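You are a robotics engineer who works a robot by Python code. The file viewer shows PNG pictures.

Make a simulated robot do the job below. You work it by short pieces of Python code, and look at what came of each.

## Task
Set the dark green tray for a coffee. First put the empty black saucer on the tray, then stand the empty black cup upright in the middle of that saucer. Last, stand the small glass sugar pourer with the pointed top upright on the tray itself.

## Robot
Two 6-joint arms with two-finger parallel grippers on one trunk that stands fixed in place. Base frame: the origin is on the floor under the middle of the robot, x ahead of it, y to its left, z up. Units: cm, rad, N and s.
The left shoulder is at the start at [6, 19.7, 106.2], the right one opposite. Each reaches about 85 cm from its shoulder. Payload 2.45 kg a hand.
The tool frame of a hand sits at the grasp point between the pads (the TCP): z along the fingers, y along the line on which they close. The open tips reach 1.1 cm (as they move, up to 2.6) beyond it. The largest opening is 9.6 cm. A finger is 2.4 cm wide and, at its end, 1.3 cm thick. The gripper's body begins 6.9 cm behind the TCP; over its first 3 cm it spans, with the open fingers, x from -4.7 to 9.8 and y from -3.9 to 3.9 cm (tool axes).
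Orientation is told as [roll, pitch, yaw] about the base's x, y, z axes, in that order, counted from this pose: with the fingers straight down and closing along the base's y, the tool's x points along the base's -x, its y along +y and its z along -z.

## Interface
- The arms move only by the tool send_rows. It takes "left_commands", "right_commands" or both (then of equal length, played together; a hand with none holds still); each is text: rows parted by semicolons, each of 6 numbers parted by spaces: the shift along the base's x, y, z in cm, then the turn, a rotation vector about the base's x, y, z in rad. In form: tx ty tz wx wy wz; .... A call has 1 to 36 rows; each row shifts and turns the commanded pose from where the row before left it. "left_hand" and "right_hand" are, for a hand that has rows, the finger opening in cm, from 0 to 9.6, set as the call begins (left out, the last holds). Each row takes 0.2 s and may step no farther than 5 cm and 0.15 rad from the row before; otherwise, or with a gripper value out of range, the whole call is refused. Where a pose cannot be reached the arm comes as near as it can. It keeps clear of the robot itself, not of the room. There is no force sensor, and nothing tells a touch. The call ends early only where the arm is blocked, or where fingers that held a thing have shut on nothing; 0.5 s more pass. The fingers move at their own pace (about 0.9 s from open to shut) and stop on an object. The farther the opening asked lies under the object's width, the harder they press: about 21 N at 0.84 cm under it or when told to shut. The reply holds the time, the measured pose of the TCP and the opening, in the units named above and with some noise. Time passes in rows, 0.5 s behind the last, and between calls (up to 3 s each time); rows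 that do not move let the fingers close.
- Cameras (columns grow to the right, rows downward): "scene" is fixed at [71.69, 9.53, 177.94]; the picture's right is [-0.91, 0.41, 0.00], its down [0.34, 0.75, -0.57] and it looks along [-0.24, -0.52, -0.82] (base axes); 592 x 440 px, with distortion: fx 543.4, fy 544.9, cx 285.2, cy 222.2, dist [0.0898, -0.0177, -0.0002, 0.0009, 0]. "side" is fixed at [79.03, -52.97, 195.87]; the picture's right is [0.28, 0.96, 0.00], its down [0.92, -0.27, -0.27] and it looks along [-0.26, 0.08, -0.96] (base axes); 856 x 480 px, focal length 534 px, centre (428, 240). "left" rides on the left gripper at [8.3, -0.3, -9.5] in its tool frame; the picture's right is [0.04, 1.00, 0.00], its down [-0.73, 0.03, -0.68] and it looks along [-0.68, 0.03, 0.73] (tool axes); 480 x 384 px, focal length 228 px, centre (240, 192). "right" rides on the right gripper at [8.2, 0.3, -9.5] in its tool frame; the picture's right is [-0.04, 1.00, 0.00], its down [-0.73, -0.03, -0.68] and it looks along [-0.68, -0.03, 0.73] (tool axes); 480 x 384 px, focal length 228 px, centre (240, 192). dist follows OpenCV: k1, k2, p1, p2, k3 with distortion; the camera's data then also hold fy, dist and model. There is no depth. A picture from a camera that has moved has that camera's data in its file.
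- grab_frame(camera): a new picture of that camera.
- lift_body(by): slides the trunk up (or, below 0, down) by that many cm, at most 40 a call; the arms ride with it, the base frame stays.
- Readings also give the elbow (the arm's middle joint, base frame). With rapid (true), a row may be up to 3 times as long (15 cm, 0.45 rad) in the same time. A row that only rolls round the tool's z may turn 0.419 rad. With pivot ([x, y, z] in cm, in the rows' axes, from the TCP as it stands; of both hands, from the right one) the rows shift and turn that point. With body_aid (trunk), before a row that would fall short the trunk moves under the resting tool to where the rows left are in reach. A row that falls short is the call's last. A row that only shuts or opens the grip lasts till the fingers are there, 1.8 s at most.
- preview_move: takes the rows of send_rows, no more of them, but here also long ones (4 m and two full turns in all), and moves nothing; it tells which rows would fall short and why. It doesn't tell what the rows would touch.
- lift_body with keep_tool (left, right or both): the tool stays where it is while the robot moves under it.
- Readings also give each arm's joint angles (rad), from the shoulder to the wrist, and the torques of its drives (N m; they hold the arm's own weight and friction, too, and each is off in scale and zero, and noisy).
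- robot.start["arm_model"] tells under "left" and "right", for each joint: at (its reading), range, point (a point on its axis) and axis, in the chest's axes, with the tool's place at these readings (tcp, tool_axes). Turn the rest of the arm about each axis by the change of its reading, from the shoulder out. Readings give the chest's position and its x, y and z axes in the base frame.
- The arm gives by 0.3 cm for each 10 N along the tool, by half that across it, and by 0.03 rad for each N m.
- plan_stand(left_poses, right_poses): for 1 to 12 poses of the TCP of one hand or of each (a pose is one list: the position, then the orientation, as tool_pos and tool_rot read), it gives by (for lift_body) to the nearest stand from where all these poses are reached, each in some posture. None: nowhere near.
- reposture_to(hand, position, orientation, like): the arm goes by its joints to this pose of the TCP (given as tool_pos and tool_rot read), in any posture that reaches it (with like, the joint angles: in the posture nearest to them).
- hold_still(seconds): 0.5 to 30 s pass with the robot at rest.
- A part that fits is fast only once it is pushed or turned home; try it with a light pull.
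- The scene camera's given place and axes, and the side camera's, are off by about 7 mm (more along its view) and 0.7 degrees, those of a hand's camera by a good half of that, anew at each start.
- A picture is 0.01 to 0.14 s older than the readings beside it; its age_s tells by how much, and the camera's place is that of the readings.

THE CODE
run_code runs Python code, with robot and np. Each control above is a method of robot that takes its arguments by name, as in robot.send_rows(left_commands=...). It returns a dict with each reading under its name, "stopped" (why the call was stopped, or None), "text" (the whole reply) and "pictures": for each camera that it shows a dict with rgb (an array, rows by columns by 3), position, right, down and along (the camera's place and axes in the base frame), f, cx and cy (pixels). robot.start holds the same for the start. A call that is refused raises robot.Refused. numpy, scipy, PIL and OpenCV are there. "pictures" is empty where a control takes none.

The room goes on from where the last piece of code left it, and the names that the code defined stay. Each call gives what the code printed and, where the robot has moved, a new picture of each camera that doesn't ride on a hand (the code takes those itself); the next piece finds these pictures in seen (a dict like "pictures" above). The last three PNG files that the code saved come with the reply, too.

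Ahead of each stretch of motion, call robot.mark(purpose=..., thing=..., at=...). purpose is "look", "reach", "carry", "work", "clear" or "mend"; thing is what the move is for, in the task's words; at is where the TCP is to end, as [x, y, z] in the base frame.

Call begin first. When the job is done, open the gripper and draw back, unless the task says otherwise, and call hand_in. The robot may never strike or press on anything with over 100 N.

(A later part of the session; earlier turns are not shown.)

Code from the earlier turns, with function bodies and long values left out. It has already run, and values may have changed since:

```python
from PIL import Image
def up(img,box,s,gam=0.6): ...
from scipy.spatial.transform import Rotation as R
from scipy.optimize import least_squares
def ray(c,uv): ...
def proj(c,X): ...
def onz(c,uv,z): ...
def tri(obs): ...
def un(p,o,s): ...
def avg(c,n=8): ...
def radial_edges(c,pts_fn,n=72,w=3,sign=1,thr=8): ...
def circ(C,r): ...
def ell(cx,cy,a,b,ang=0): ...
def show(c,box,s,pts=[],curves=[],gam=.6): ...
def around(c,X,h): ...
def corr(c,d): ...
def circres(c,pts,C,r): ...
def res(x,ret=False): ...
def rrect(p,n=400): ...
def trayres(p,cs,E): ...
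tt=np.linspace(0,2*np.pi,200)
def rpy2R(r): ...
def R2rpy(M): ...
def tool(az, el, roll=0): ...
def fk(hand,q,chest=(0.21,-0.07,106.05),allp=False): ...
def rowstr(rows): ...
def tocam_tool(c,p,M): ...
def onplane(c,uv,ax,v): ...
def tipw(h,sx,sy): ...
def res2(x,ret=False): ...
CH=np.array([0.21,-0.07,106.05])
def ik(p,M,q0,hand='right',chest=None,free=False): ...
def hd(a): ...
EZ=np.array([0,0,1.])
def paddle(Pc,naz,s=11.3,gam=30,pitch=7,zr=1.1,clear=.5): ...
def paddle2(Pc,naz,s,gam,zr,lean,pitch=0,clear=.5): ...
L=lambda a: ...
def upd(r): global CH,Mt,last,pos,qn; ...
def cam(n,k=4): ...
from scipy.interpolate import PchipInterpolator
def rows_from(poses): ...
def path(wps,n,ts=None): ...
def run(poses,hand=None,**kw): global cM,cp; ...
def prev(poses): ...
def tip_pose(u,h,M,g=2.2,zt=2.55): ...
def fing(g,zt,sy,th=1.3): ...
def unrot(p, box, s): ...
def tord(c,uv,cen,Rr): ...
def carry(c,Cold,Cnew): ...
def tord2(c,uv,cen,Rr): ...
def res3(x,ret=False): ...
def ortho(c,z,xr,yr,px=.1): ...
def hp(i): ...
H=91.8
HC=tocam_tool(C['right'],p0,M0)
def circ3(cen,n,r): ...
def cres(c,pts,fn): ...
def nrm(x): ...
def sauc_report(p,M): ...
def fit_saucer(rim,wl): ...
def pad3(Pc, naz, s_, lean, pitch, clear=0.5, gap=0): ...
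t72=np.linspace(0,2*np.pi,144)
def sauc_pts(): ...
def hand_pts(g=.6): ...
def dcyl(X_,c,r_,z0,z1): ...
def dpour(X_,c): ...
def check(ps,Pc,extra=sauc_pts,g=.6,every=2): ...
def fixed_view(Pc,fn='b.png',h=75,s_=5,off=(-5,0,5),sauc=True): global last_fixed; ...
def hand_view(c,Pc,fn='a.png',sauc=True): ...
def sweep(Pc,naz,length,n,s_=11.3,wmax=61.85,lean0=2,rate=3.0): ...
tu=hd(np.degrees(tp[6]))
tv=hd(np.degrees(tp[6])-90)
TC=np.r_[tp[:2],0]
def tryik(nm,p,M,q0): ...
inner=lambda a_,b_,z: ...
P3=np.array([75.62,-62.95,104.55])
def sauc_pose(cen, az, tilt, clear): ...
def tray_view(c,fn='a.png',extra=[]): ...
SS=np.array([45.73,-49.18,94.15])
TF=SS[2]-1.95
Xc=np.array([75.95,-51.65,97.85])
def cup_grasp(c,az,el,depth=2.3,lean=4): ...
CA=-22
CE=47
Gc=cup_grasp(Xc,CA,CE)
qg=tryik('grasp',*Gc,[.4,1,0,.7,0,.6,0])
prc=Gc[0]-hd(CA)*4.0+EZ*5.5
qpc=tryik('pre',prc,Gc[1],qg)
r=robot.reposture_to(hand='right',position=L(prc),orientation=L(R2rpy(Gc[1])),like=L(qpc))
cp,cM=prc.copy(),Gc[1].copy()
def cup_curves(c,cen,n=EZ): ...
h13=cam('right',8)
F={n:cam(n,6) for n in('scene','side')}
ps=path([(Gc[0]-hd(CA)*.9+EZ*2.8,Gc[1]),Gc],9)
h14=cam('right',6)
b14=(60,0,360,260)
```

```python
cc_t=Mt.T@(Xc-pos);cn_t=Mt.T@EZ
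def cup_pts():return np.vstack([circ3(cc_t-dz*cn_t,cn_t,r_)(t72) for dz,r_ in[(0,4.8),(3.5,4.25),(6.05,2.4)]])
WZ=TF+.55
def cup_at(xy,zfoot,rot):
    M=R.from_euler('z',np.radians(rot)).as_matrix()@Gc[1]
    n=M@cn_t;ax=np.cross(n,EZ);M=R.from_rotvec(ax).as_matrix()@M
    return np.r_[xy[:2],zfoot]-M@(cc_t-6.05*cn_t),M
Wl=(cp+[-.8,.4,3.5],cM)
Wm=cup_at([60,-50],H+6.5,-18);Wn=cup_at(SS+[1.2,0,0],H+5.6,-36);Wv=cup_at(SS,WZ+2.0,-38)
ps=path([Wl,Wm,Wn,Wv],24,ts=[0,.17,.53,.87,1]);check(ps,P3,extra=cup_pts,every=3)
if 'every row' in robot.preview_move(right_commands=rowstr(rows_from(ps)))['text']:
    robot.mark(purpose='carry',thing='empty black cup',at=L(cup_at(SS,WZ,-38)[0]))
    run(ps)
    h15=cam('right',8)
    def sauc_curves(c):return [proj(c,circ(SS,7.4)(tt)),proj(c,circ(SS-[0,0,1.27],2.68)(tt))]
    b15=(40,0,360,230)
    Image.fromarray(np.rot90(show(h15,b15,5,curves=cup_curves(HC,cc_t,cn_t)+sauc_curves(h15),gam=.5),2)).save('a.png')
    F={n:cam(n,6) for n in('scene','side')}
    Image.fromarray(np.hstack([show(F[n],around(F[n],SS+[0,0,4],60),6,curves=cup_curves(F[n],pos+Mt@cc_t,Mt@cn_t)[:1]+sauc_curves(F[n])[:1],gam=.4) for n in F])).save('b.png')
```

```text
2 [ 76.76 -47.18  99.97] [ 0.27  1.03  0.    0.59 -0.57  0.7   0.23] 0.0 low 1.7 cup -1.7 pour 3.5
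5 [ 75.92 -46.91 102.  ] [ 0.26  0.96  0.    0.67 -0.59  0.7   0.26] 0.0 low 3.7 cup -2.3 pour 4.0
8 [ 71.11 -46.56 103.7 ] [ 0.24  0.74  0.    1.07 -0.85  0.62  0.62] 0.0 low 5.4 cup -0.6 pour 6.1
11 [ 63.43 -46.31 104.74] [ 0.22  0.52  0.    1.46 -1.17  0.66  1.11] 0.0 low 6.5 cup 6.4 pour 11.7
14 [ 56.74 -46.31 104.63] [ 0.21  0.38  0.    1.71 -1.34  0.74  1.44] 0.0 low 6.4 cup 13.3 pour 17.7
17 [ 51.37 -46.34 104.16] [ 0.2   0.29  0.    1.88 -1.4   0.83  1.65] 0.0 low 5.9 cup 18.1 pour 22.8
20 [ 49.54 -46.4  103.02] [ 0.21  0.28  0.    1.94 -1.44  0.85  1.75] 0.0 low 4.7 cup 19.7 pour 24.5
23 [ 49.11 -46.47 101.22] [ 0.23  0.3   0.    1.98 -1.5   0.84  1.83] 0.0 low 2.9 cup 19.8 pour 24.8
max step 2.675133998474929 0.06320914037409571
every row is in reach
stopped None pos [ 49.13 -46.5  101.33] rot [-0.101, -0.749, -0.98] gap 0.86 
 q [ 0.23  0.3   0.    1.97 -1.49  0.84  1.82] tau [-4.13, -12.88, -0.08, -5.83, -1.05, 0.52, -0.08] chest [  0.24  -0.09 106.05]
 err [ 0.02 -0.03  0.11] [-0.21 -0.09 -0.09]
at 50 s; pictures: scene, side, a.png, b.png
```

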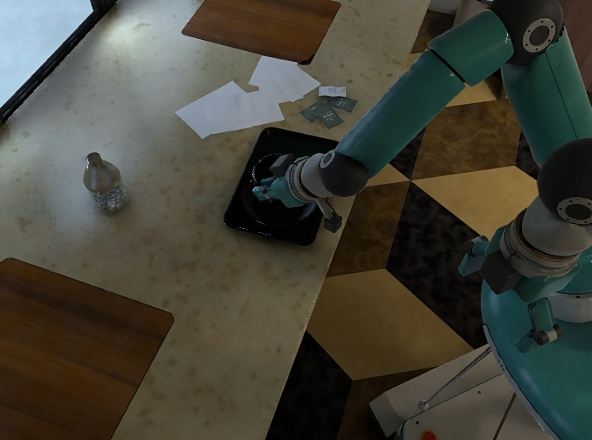

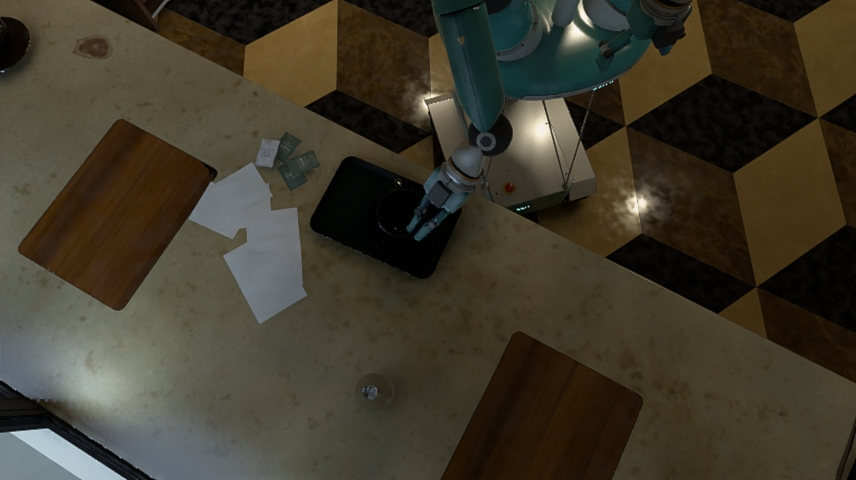

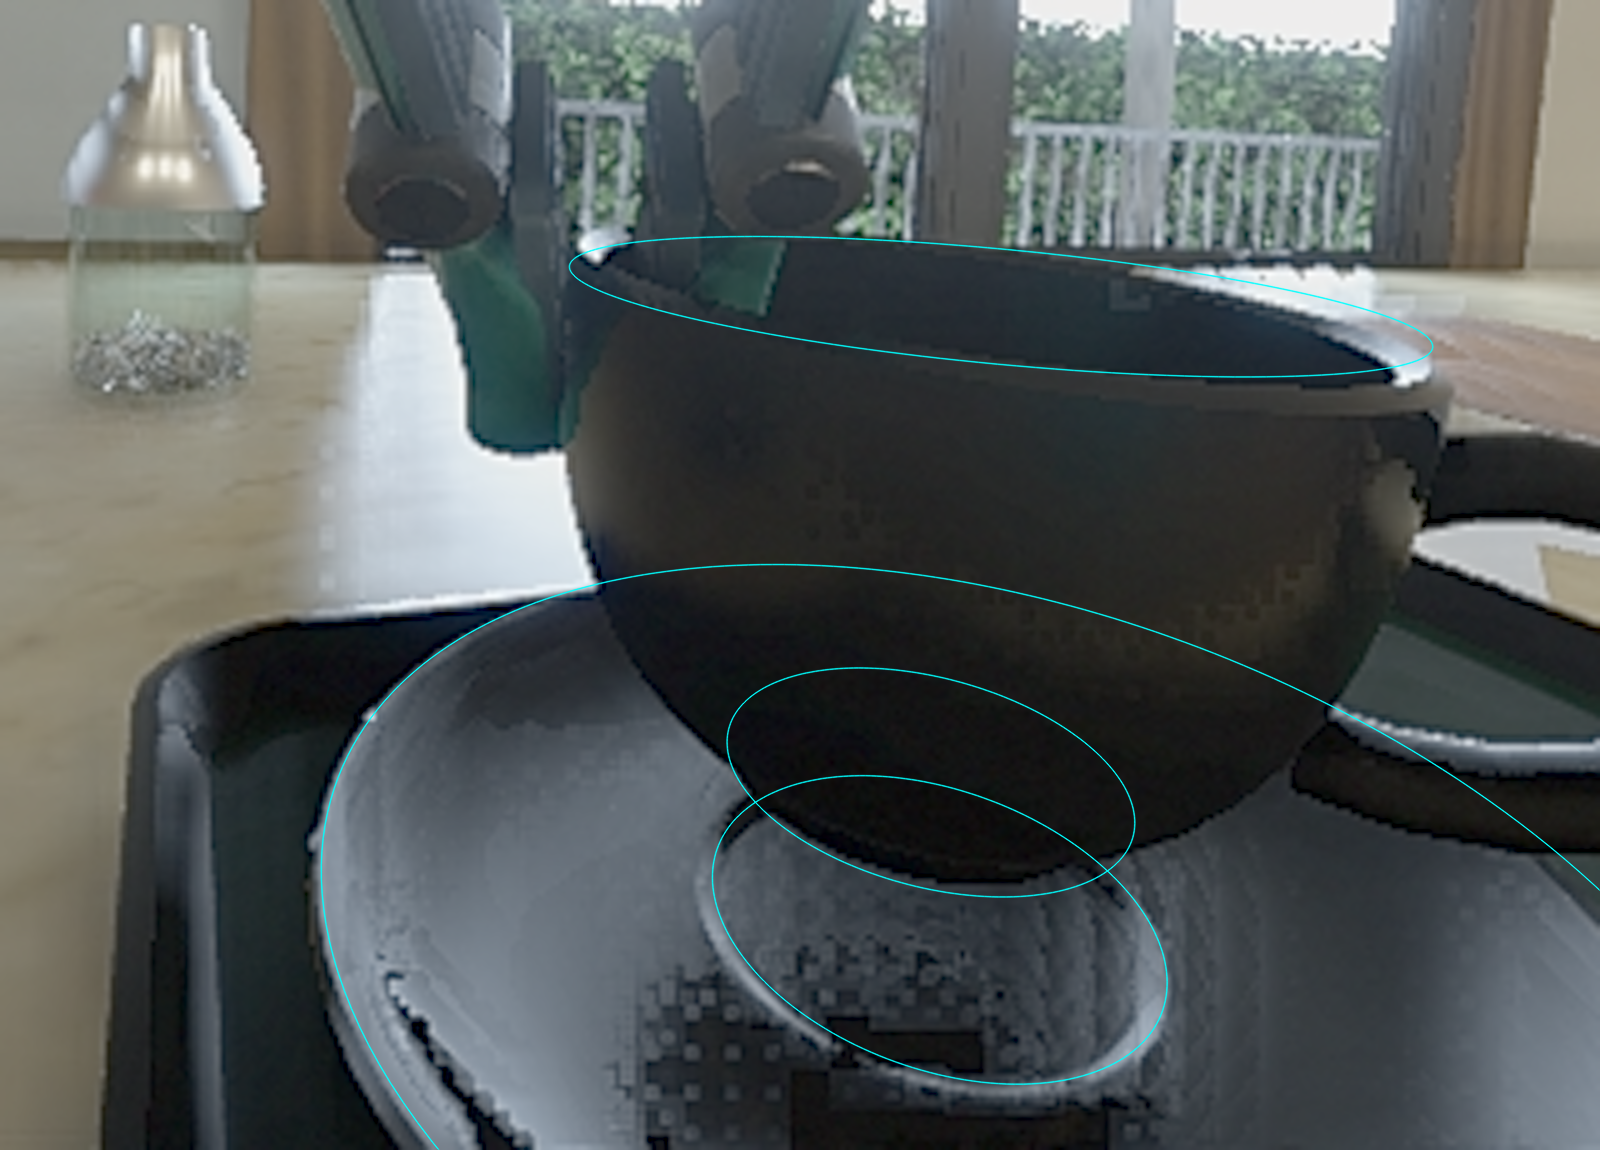

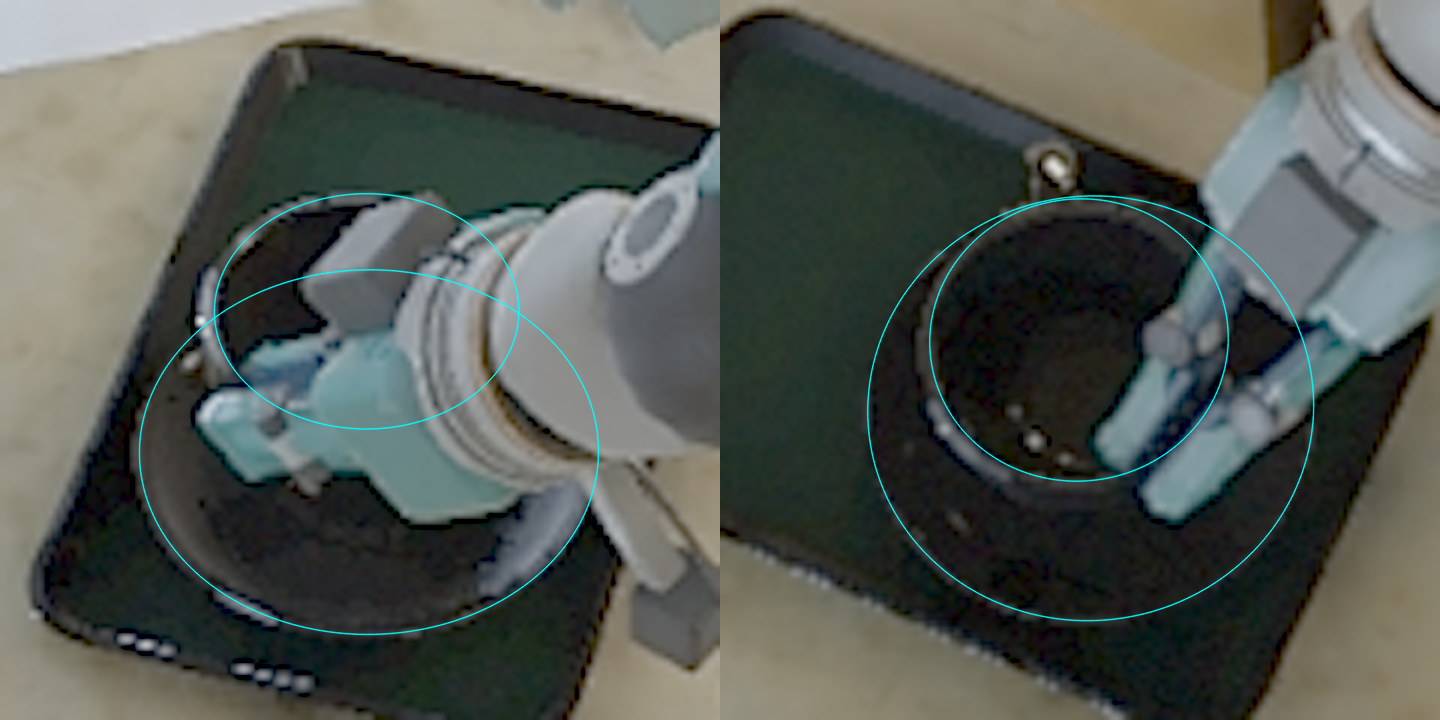

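```python
def un180(Ls,box,s):return np.array([un(((box[2]-box[0])*s-1-p[0],(box[3]-box[1])*s-1-p[1]),box[:2],s) for p in Ls])
def U13(Ls):return un180(Ls,b14,5)
def U15(Ls):return un180(Ls,b15,5)
O13=dict(i=U13([(582,722),(620,667),(1100,728),(1158,805),(1100,868),(980,884),(640,793)]),o=U13([(547,730),(1190,805)]),f=U13([(770,1177),(830,1197)]))
O14=dict(i=U13([(1230,415),(1330,441),(1400,482),(605,402),(750,448),(1250,498),(1350,494)]),o=U13([(567,412),(1462,492)]),f=U13([(800,947),(900,992),(1000,1014),(1060,1010)]))
O15=dict(i=U15([(1140,275),(1250,301),(1350,343),(1395,378),(603,258),(740,311),(1250,383),(1350,386)]),o=U15([(1453,395),(568,258)]),f=U15([(790,822),(900,871),(990,884),(1045,876)]))
def cupres(c,O,cen,n,sp):
    return np.r_[cres(c,O['i'],circ3(cen-.06*n,n,sp[0])),cres(c,O['o'],circ3(cen-.2*n,n,sp[1])),cres(c,O['f'],circ3(cen-sp[3]*n,n,sp[2]))]
s=least_squares(lambda x:np.r_[cupres(h13,O13,np.r_[x[:2],H+x[7]],EZ,x[4:]),cupres(h14,O14,np.r_[x[2:4],H+x[7]],EZ,x[4:]),(x[5]-4.78)/.05],[*Xc[:2],*Xc[:2],4.4,4.8,2.35,6.05]);print(s.x,np.std(s.fun));sp=s.x[4:]
nn=lambda x:np.r_[x[3:5],1]/np.linalg.norm(np.r_[x[3:5],1])
s=least_squares(lambda x:cupres(h15,O15,x[:3],nn(x),sp),[*(pos+Mt@cc_t),0,-.04]);print(s.x[:3],np.degrees(s.x[3:]),np.std(s.fun),'foot',s.x[:3]-sp[3]*nn(s.x))
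cc_t=Mt.T@(s.x[:3]-pos);cn_t=Mt.T@nn(s.x)
w15=U15([(703,880),(725,820),(730,955),(790,1020),(930,1083),(1030,1092),(1120,1055),(1155,980),(1130,905)])
r15=U15([(500,612),(370,716),(318,850),(335,1000),(420,1140)])
s=least_squares(lambda x:np.r_[circres(h15,w15,[x[0],x[1],x[2]-1.27],2.68),circres(h15,r15,x,7.4),(x[2]-94.15)/.05],SS);print('saucer',s.x,np.std(s.fun));SS2=s.x.copy()
print(cup_at(SS2,WZ,-38)[0],cp)
```

```text
[ 75.9  -51.67  75.9  -51.57   4.37   4.82   2.2    6.08] 0.5581699094273251
[ 45.83 -49.24 100.64] [-3.03 -0.84] 0.6241969998136454 foot [ 46.15 -49.15  94.57]
saucer [ 45.81 -49.13  94.11] 0.6649845724058437
[ 49.14 -46.37  99.28] [ 49.11 -46.47 101.22]
at 50 s; pictures: none, as the robot has not moved
```

```python
Wd=cup_at(SS2,92.65,-38)
run(path([cup_at(SS2,93.5,-38),Wd],8,ts=[0,.5,1]))
h16=cam('right',8)
print('foot',pos+Mt@(cc_t-6.08*cn_t))
Image.fromarray(np.rot90(show(h16,b15,5,pts=np.vstack(list(O15.values())),curves=[proj(h16,circ(SS2-[0,0,1.27],2.68)(tt))],gam=.5),2)).save('a.png')
```

```text
stopped None pos [ 49.12 -46.43  99.23] rot [-0.169, -0.729, -0.935] gap 0.86 
 q [ 0.23  0.36  0.    1.96 -1.51  0.87  1.83] tau [-4.48, -12.22, -0.13, -5.34, -0.75, 0.62, -0.01] chest [  0.23  -0.07 106.05]
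 err [-0.02 -0.06  0.05] [ 0.11 -0.01 -0.14]
foot [ 45.79 -49.16  92.66]
at 52 s; pictures: scene, side, a.png
```

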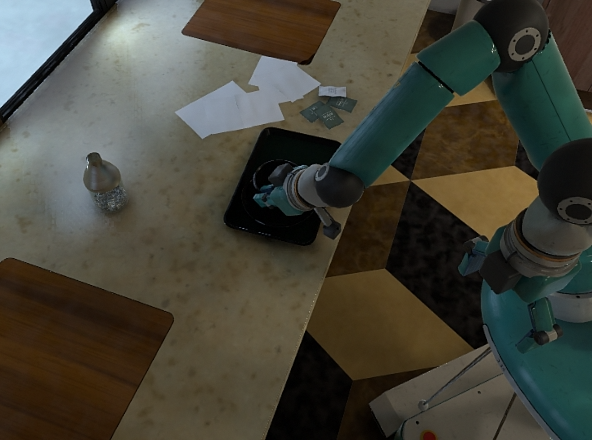

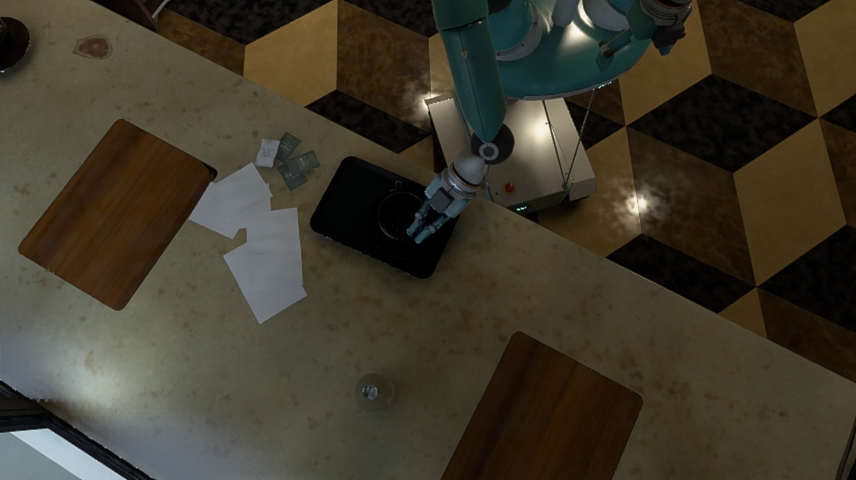

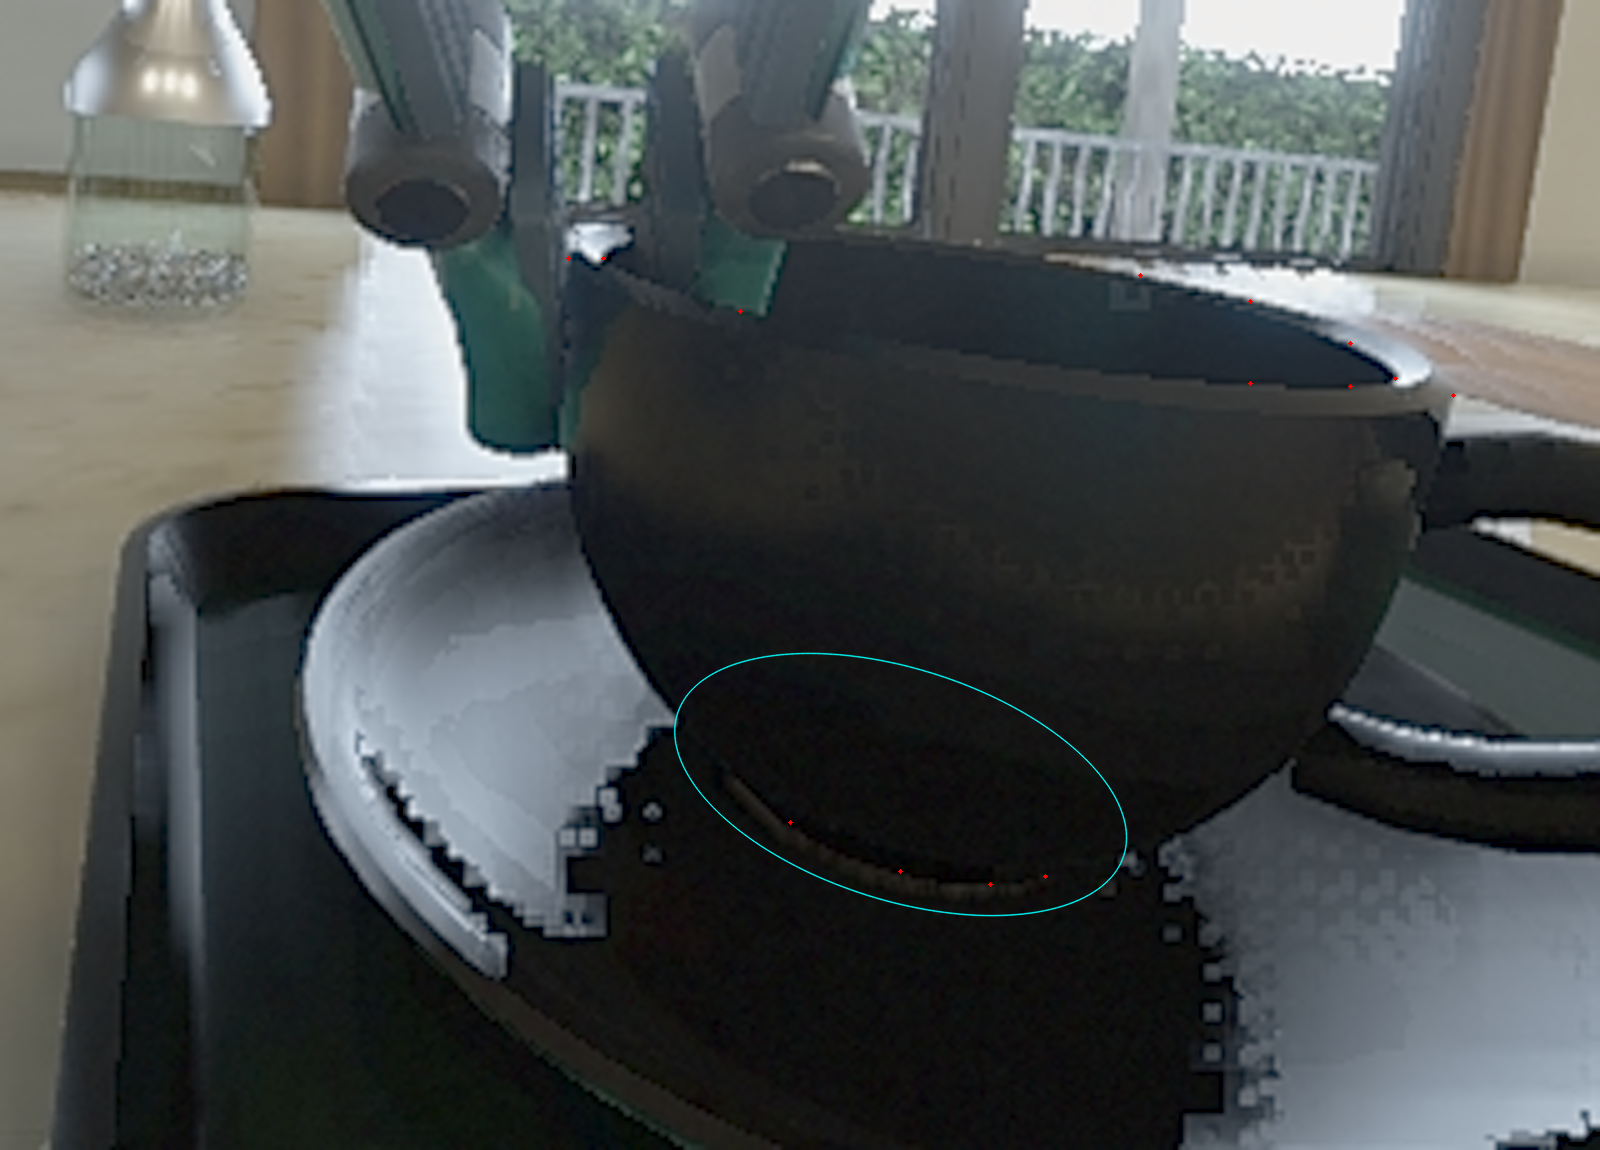

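```python
run([(cp-EZ*.13,cM)])
upw=cp+EZ*4.6+np.array([.3,.2,0])
robot.mark(purpose='clear',thing='empty black cup',at=L(upw))
run([(cp,cM)],hand=2.6)
run(path([(cp+EZ*2.6,cM),(upw,cM)],6))
h17=cam('right',8)
Image.fromarray(np.rot90(show(h17,b15,5,curves=[proj(h17,circ(SS2,7.4)(tt))]+cup_curves(h17,np.r_[SS2[:2],92.62+6.08]),gam=.45),2)).save('a.png')
fixed_view(P3,sauc=False,h=50,s_=7,off=(0,0,5))
```

```text
stopped None pos [ 49.13 -46.42  99.22] rot [-0.172, -0.731, -0.932] gap 0.86 
 q [ 0.23  0.36  0.    1.96 -1.51  0.87  1.83] tau [-4.08, -12.06, -0.03, -4.33, -0.62, 0.55, 0.11] chest [  0.23  -0.08 106.05]
 err [-0.01 -0.05  0.17] [-0.05  0.02 -0.08]
stopped None pos [ 49.14 -46.44  99.14] rot [-0.174, -0.732, -0.933] gap 2.58 
 q [ 0.23  0.37  0.    1.96 -1.52  0.87  1.84] tau [-3.95, -12.58, -0.07, -4.66, -0.8, 0.43, 0.09] chest [  0.21  -0.07 106.05]
 err [ 0.   -0.07  0.09] [-0.15  0.06 -0.22]
stopped None pos [ 49.49 -46.24 103.72] rot [-0.172, -0.732, -0.931] gap 2.58 
 q [ 0.18  0.29  0.    1.89 -1.38  0.92  1.67] tau [-4.16, -11.65, -0.02, -5.07, -0.86, 0.36, 0.08] chest [  0.22  -0.07 106.05]
 err [ 0.05 -0.07  0.07] [-0.1  -0.01 -0.02]
scene (54, 134, 154, 234)
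side (324, 341, 424, 441)
at 55 s; pictures: scene, side, a.png, b.png
```

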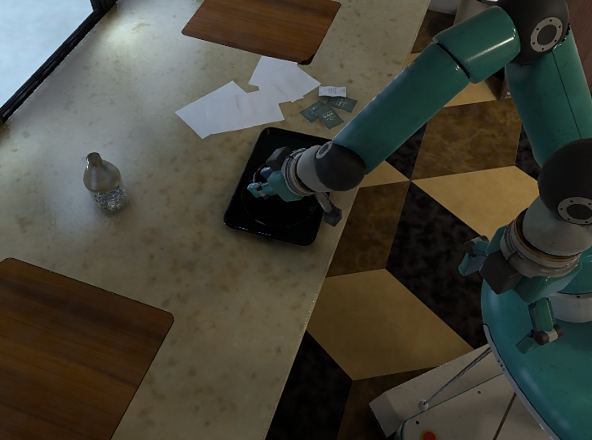

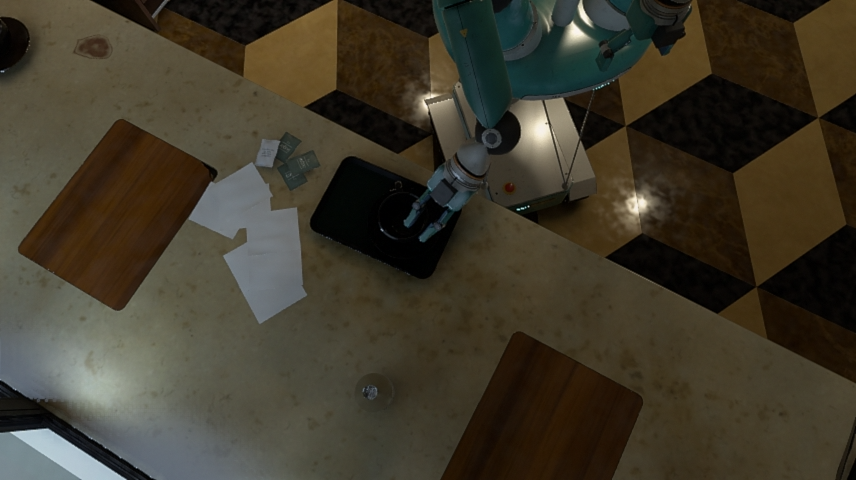

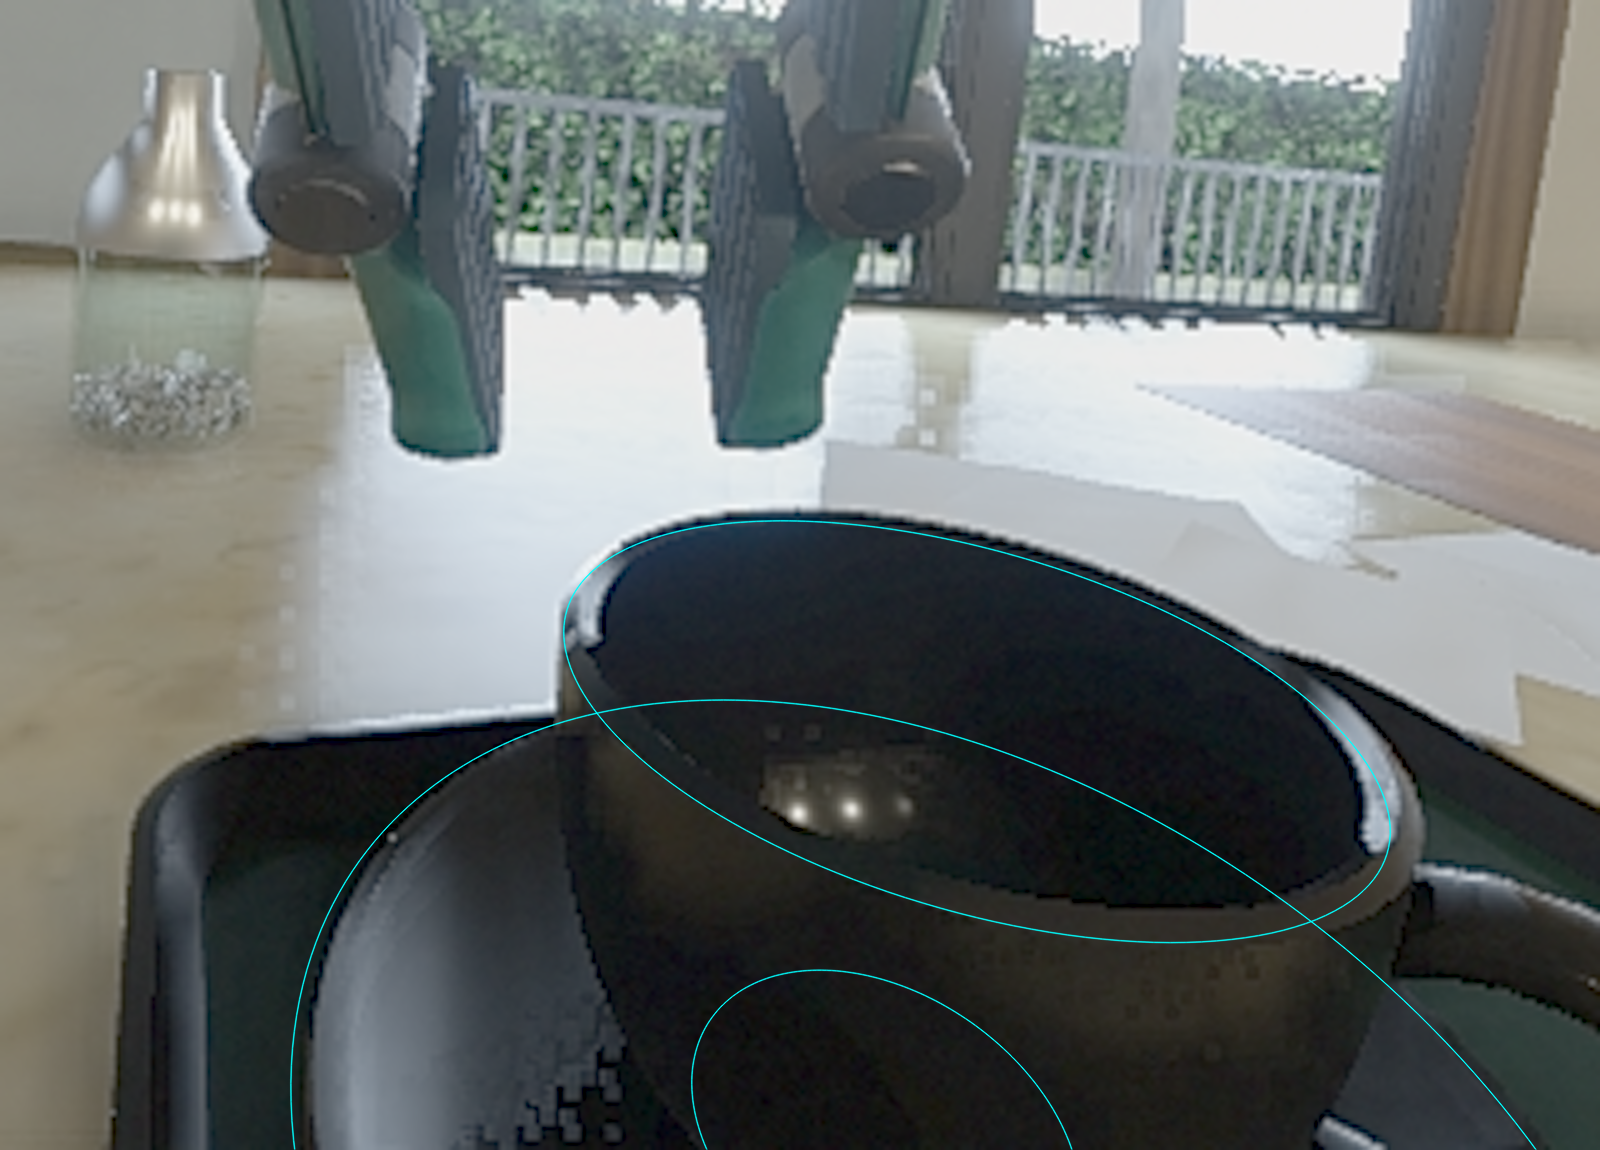

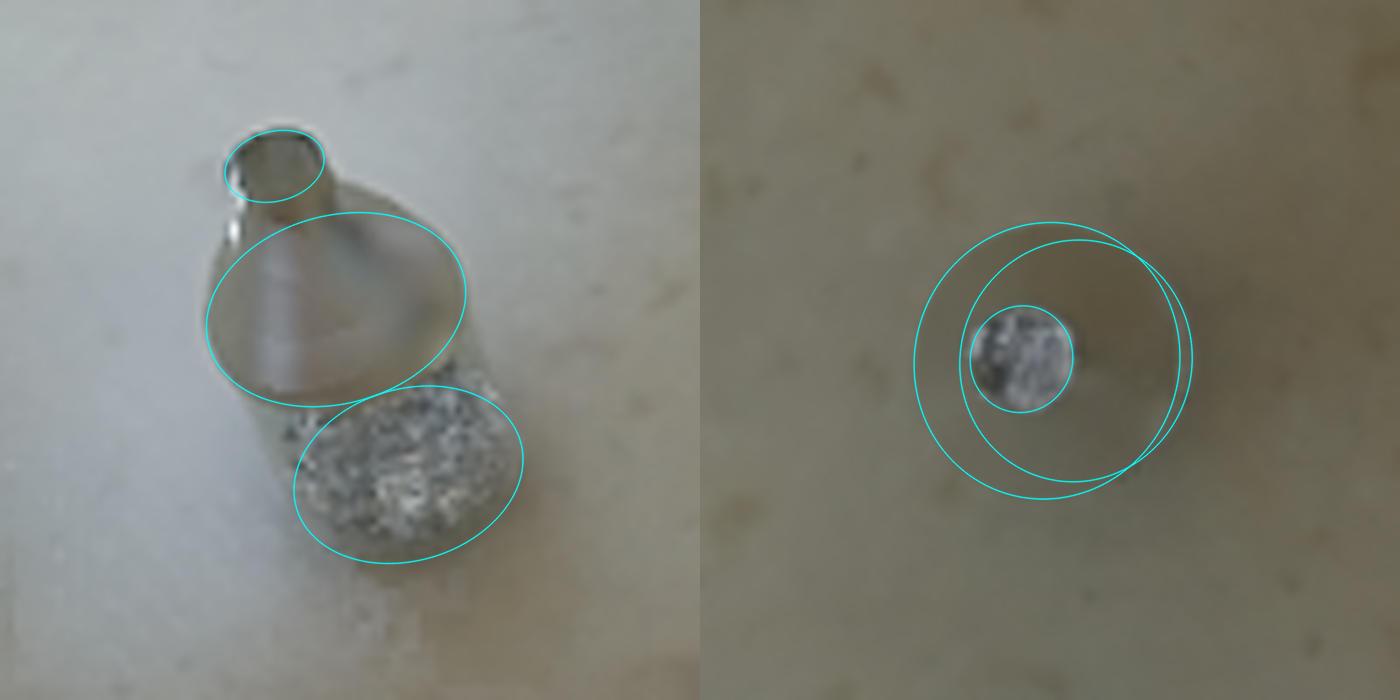

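```python
Xc=np.array([45.78,-49.25,98.72]);P3=np.array([75.6,-62.95,104.55])
PA,PE=-17,20
Mq=tool(PA,PE,-180);Gp=(np.r_[P3[:2],H+4.7]-.6*Mq[:,2],Mq)
qg=tryik('grasp',*Gp,[.6,1.1,0,.6,1.3,.3,1.5])
prp=Gp[0]-hd(PA)*5.5+EZ*1.5;qp=tryik('pre',prp,Mq,qg)
qm=tryik('mid',np.array([60,-54,106.]),tool(-33,48,-90),(qn+qp)/2)
qm2=tryik('mid',np.array([60,-54,106.]),tool(-33,48,90),(qn+qp)/2)
q0_,_=ik(cp,cM,qn)
def jpath(qs,ts,n):
    f=PchipInterpolator(ts,qs);u=np.arange(1,n+1)/n;u=.6*u+.4*(3*u*u-2*u**3)
    o=[fk('right',f(a_),CH) for a_ in u];return [(p,R.from_matrix(M).as_matrix()) for p,M in o]
ps=jpath([q0_,(q0_+qp)/2+[0,-.04,0,-.08,0,-.1,0],qp],[0,.5,1],27);check(ps,P3,extra=None,g=9)
Pg=TC-8.0*tu+1.6*tv
for az in(-20,-12,-5):
    M=tool(az,PE,-180);tryik('place',np.r_[Pg[:2],TF+4.7]-.6*M[:,2],M,[.9,.4,0,2.2,2.2,1,0])
```

```text
grasp [ 75.06 -62.79  96.71] [0.63 1.12 0.   0.6  1.2  0.24 1.56] 0.0
pre [ 69.8  -61.18  98.21] [0.65 0.84 0.   1.13 2.15 0.3  0.57] 0.0
mid [ 60. -54. 106.] [ 0.43  0.43  0.    1.43 -0.75  0.47 -1.01] 0.0
mid [ 60. -54. 106.] [ 0.43  0.43  0.    1.43 -0.75  0.47  2.13] 0.0
1 [ 49.73 -45.21 102.  ] [ 0.21  0.31  0.    1.85 -1.21  0.87  1.62] 0.0 low 7.1 cup 0.7 pour 23.4
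3 [ 50.66 -43.76 100.48] [ 0.24  0.34  0.    1.79 -0.99  0.81  1.55] 0.0 low 5.5 cup -1.5 pour 23.6
5 [ 52.43 -42.06  99.46] [ 0.27  0.37  0.    1.72 -0.74  0.74  1.47] 0.0 low 3.8 cup -0.4 pour 23.4
7 [ 55.04 -40.53  99.17] [ 0.31  0.41  0.    1.64 -0.46  0.67  1.39] 0.0 low 2.9 cup 2.4 pour 22.7
9 [ 58.27 -39.67  99.62] [ 0.35  0.45  0.    1.56 -0.16  0.61  1.29] 0.0 low 2.9 cup 5.2 pour 21.2
11 [ 61.68 -39.84 100.59] [0.39 0.49 0.   1.49 0.15 0.55 1.2 ] 0.0 low 3.4 cup 6.4 pour 19.0
13 [ 64.85 -41.14 101.72] [0.43 0.54 0.   1.42 0.46 0.5  1.1 ] 0.0 low 4.4 cup 7.5 pour 16.1
15 [ 67.51 -43.56 102.67] [0.47 0.59 0.   1.36 0.77 0.45 1.  ] 0.0 low 5.5 cup 7.9 pour 12.6
17 [ 69.45 -46.84 103.12] [0.51 0.64 0.   1.3  1.08 0.41 0.9 ] 0.0 low 6.4 cup 8.4 pour 8.6
19 [ 70.54 -50.52 102.89] [0.55 0.69 0.   1.25 1.37 0.37 0.81] 0.0 low 6.8 cup 8.3 pour 4.5
21 [ 70.89 -54.16 101.99] [0.58 0.74 0.   1.21 1.63 0.34 0.73] 0.0 low 6.6 cup 7.1 pour 1.2
23 [ 70.67 -57.41 100.6 ] [0.61 0.79 0.   1.17 1.87 0.32 0.65] 0.0 low 5.9 cup 5.5 pour 0.3
25 [ 70.13 -60.09  98.99] [0.64 0.82 0.   1.14 2.07 0.3  0.59] 0.0 low 4.9 cup 3.7 pour 1.1
26 [ 69.8  -61.18  98.21] [0.65 0.84 0.   1.13 2.15 0.3  0.57] 0.0 low 4.3 cup 3.0 pour 2.2
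max step 1.9332681745161908 0.13035795440853096
every row is in reach
place [ 38.4  -59.29  97.11] [1.18 0.32 0.   2.2  2.18 0.93 0.18] 0.0
place [ 38.38 -59.36  97.11] [1.23 0.35 0.   2.1  1.93 0.96 0.31] 0.0
place [ 38.37 -59.43  97.11] [1.26 0.38 0.   2.01 1.74 1.01 0.42] 0.0
at 55 s; pictures: scene, side
```

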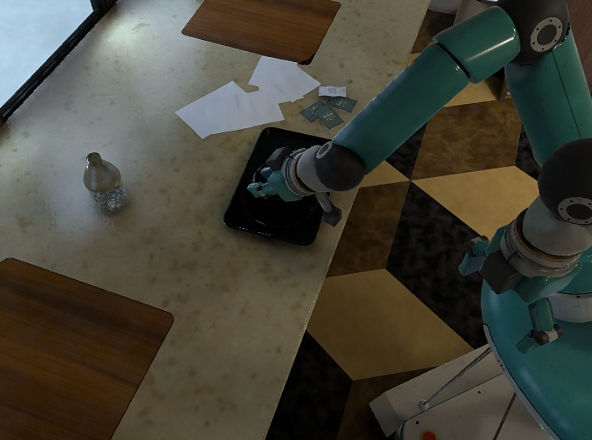

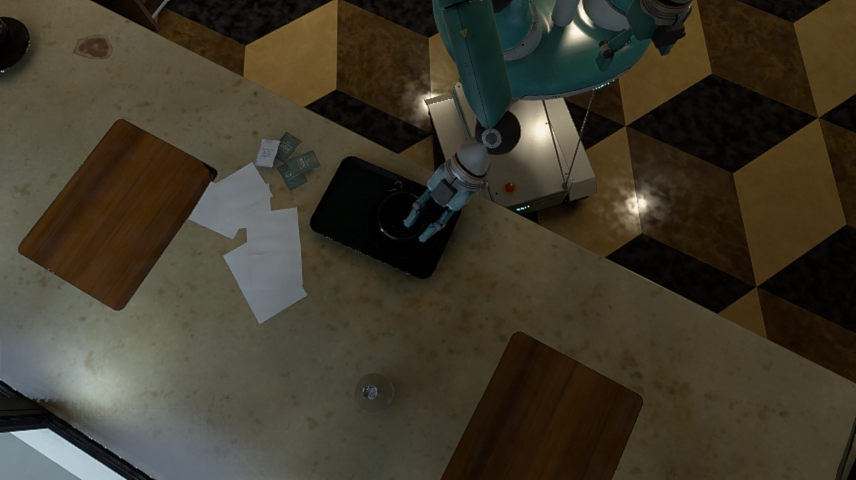

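```python
def check2(ps,Pc,extra=None,g=9,every=2):
    q=qn;mx=0
    for i,(p,M) in enumerate(ps):
        q2,e=ik(p,M,q,free=True);mx=max(mx,np.abs(q2-q).max());q=q2
        X_=p+np.vstack([hand_pts(g)]+([extra] if extra is not None else []))@M.T
        J=fk('right',q,CH,True)[2];FA=J[5]+np.linspace(0,1,12)[:,None]*(J[4]-J[5])
        if i%every==every-1 or i==len(ps)-1:print(i,p,q,round(e,2),'low %.1f cup %.1f handle %.1f arm-cup %.1f pour %.1f'%(X_[:,2].min()-H,dcyl(X_,Xc,4.8,H,Xc[2]),dcyl(X_,Xc+hd(169)*6.2,1.6,H+2,Xc[2]),dcyl(FA,Xc,4.8,H,Xc[2])-4.6,dpour(X_,Pc)))
    print('max step',np.linalg.norm(rows_from(ps)[:,:3],axis=1).max(),np.linalg.norm(rows_from(ps)[:,3:],axis=1).max(),'joint',mx);prev(ps)
PA,PE=-14,20
Mq=tool(PA,PE,-180);Gp=(np.r_[P3[:2],H+4.7]-.7*Mq[:,2],Mq)
qg=tryik('grasp',*Gp,qg)
prp=Gp[0]-hd(PA)*5.0+EZ*1.8;qp=tryik('pre',prp,Mq,qg)
N=26
oj=jpath([q0_,(q0_+qp)/2+[.1,-.04,0,-.08,0,-.15,0],qp],[0,.5,1],N)
op=path([(np.array([52.5,-48,106.]),cM),(np.array([59,-54,106.]),cM),(np.array([65.5,-60,101.8]),cM),(prp,cM)],N,ts=[0,.17,.47,.78,1])
ps=[(a_[0],b_[1]) for a_,b_ in zip(op,oj)];ps[-1]=(prp,Mq)
check2(ps,P3)
```

```text
grasp [ 74.96 -62.79  96.74] [0.64 1.14 0.   0.54 1.1  0.32 1.64] 0.0
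pre [ 70.11 -61.58  98.54] [0.67 0.86 0.   1.06 1.86 0.32 0.84] 0.0
1 [ 50.08 -46.48 104.38] [ 0.21  0.29  0.    1.78 -1.15  0.9   1.54] 0.0 low 9.6 cup 3.0 handle 4.9 arm-cup 21.1 pour 22.3
3 [ 51.09 -47.07 105.38] [ 0.26  0.3   0.    1.64 -0.88  0.9   1.41] 0.0 low 10.2 cup 3.3 handle 5.8 arm-cup 22.4 pour 21.1
5 [ 52.47 -47.98 106.  ] [ 0.33  0.33  0.    1.5  -0.62  0.9   1.31] 0.0 low 10.1 cup 3.2 handle 7.0 arm-cup 23.3 pour 19.3
7 [ 54.24 -49.42 106.  ] [ 0.42  0.37  0.    1.39 -0.36  0.86  1.26] 0.0 low 9.6 cup 2.7 handle 8.9 arm-cup 23.2 pour 16.9
9 [ 56.33 -51.41 106.  ] [ 0.5   0.42  0.    1.29 -0.11  0.82  1.24] 0.0 low 9.2 cup 3.1 handle 10.2 arm-cup 22.3 pour 14.2
11 [ 58.55 -53.58 106.  ] [0.58 0.47 0.   1.21 0.12 0.77 1.23] 0.0 low 8.7 cup 5.5 handle 12.0 arm-cup 20.8 pour 11.6
13 [ 60.71 -55.72 105.51] [0.64 0.54 0.   1.15 0.36 0.71 1.23] 0.0 low 8.2 cup 6.1 handle 14.4 arm-cup 18.5 pour 9.1
15 [ 62.8  -57.91 104.  ] [0.68 0.61 0.   1.12 0.6  0.62 1.21] 0.0 low 6.9 cup 8.0 handle 15.4 arm-cup 15.2 pour 6.4
17 [ 64.78 -59.58 102.33] [0.7  0.68 0.   1.1  0.86 0.53 1.16] 0.0 low 5.7 cup 8.0 handle 14.8 arm-cup 11.9 pour 4.8
19 [ 66.58 -60.51 101.06] [0.7  0.74 0.   1.09 1.12 0.44 1.1 ] 0.0 low 5.1 cup 8.0 handle 12.6 arm-cup 9.0 pour 3.4
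21 [ 68.11 -61.12  99.98] [0.69 0.79 0.   1.08 1.39 0.38 1.02] 0.0 low 4.8 cup 6.9 handle 11.2 arm-cup 6.7 pour 2.4
23 [ 69.32 -61.46  99.12] [0.68 0.83 0.   1.07 1.64 0.34 0.93] 0.0 low 4.7 cup 5.0 handle 10.4 arm-cup 4.9 pour 2.1
25 [ 70.11 -61.58  98.54] [0.67 0.86 0.   1.06 1.86 0.32 0.84] 0.0 low 4.7 cup 3.8 handle 10.2 arm-cup 3.6 pour 2.0
max step 1.700405160436284 0.13261346097988666 joint 0.13499005533978015
every row is in reach
at 55 s; pictures: scene, side
```

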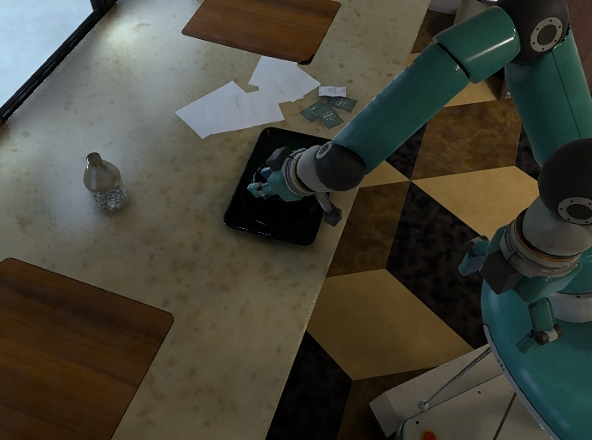

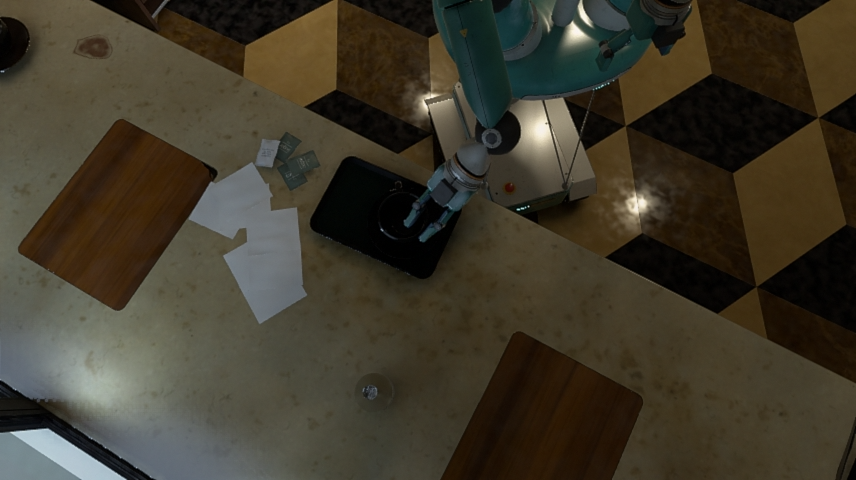

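```python
robot.mark(purpose='reach',thing='small glass sugar pourer',at=L(Gp[0]))
run(ps,hand=9.0)
h18=cam('right',8)
def pour_curves(c,base,n=EZ):return [proj(c,circ3(base+z*n,n,r_)(tt)) for z,r_ in[(0,3.1),(6.9,3.3),(12.8,1.2)]]
Image.fromarray(np.rot90(show(h18,(60,0,420,290),4,curves=pour_curves(h18,np.r_[P3[:2],H])),0)).save('a.png')
ps=path([(Gp[0]-hd(PA)*2.2+EZ*.4,Mq),Gp],8);check2(ps,P3)
```

```text
stopped None pos [ 70.24 -61.51  98.51] rot [0.003, 1.22, 2.9] gap 9.04 
 q [0.67 0.87 0.   1.04 1.81 0.32 0.88] tau [-5.27, -19.14, -0.11, -6.3, 0.35, 0.79, 0.01] chest [  0.24  -0.07 106.05]
 err [ 0.13  0.07 -0.03] [-0.03  0.11 -0.  ]
1 [ 70.96 -61.79  97.97] [0.67 0.9  0.   1.   1.79 0.32 0.91] 0.0 low 4.1 cup 3.5 handle 10.8 arm-cup 3.4 pour 1.6
3 [ 72.42 -62.16  97.27] [0.66 0.98 0.   0.87 1.62 0.3  1.09] 0.0 low 3.4 cup 3.8 handle 12.0 arm-cup 3.4 pour 1.4
5 [ 73.97 -62.54  96.87] [0.65 1.06 0.   0.7  1.35 0.3  1.38] 0.0 low 3.0 cup 4.8 handle 13.5 arm-cup 3.3 pour 1.4
7 [ 74.96 -62.79  96.74] [0.64 1.14 0.   0.54 1.1  0.32 1.64] 0.0 low 2.9 cup 5.6 handle 14.5 arm-cup 3.1 pour 1.5
max step 0.8660631181783427 0.0 joint 0.1545308298533461
every row is in reach
at 60 s; pictures: scene, side, a.png
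```

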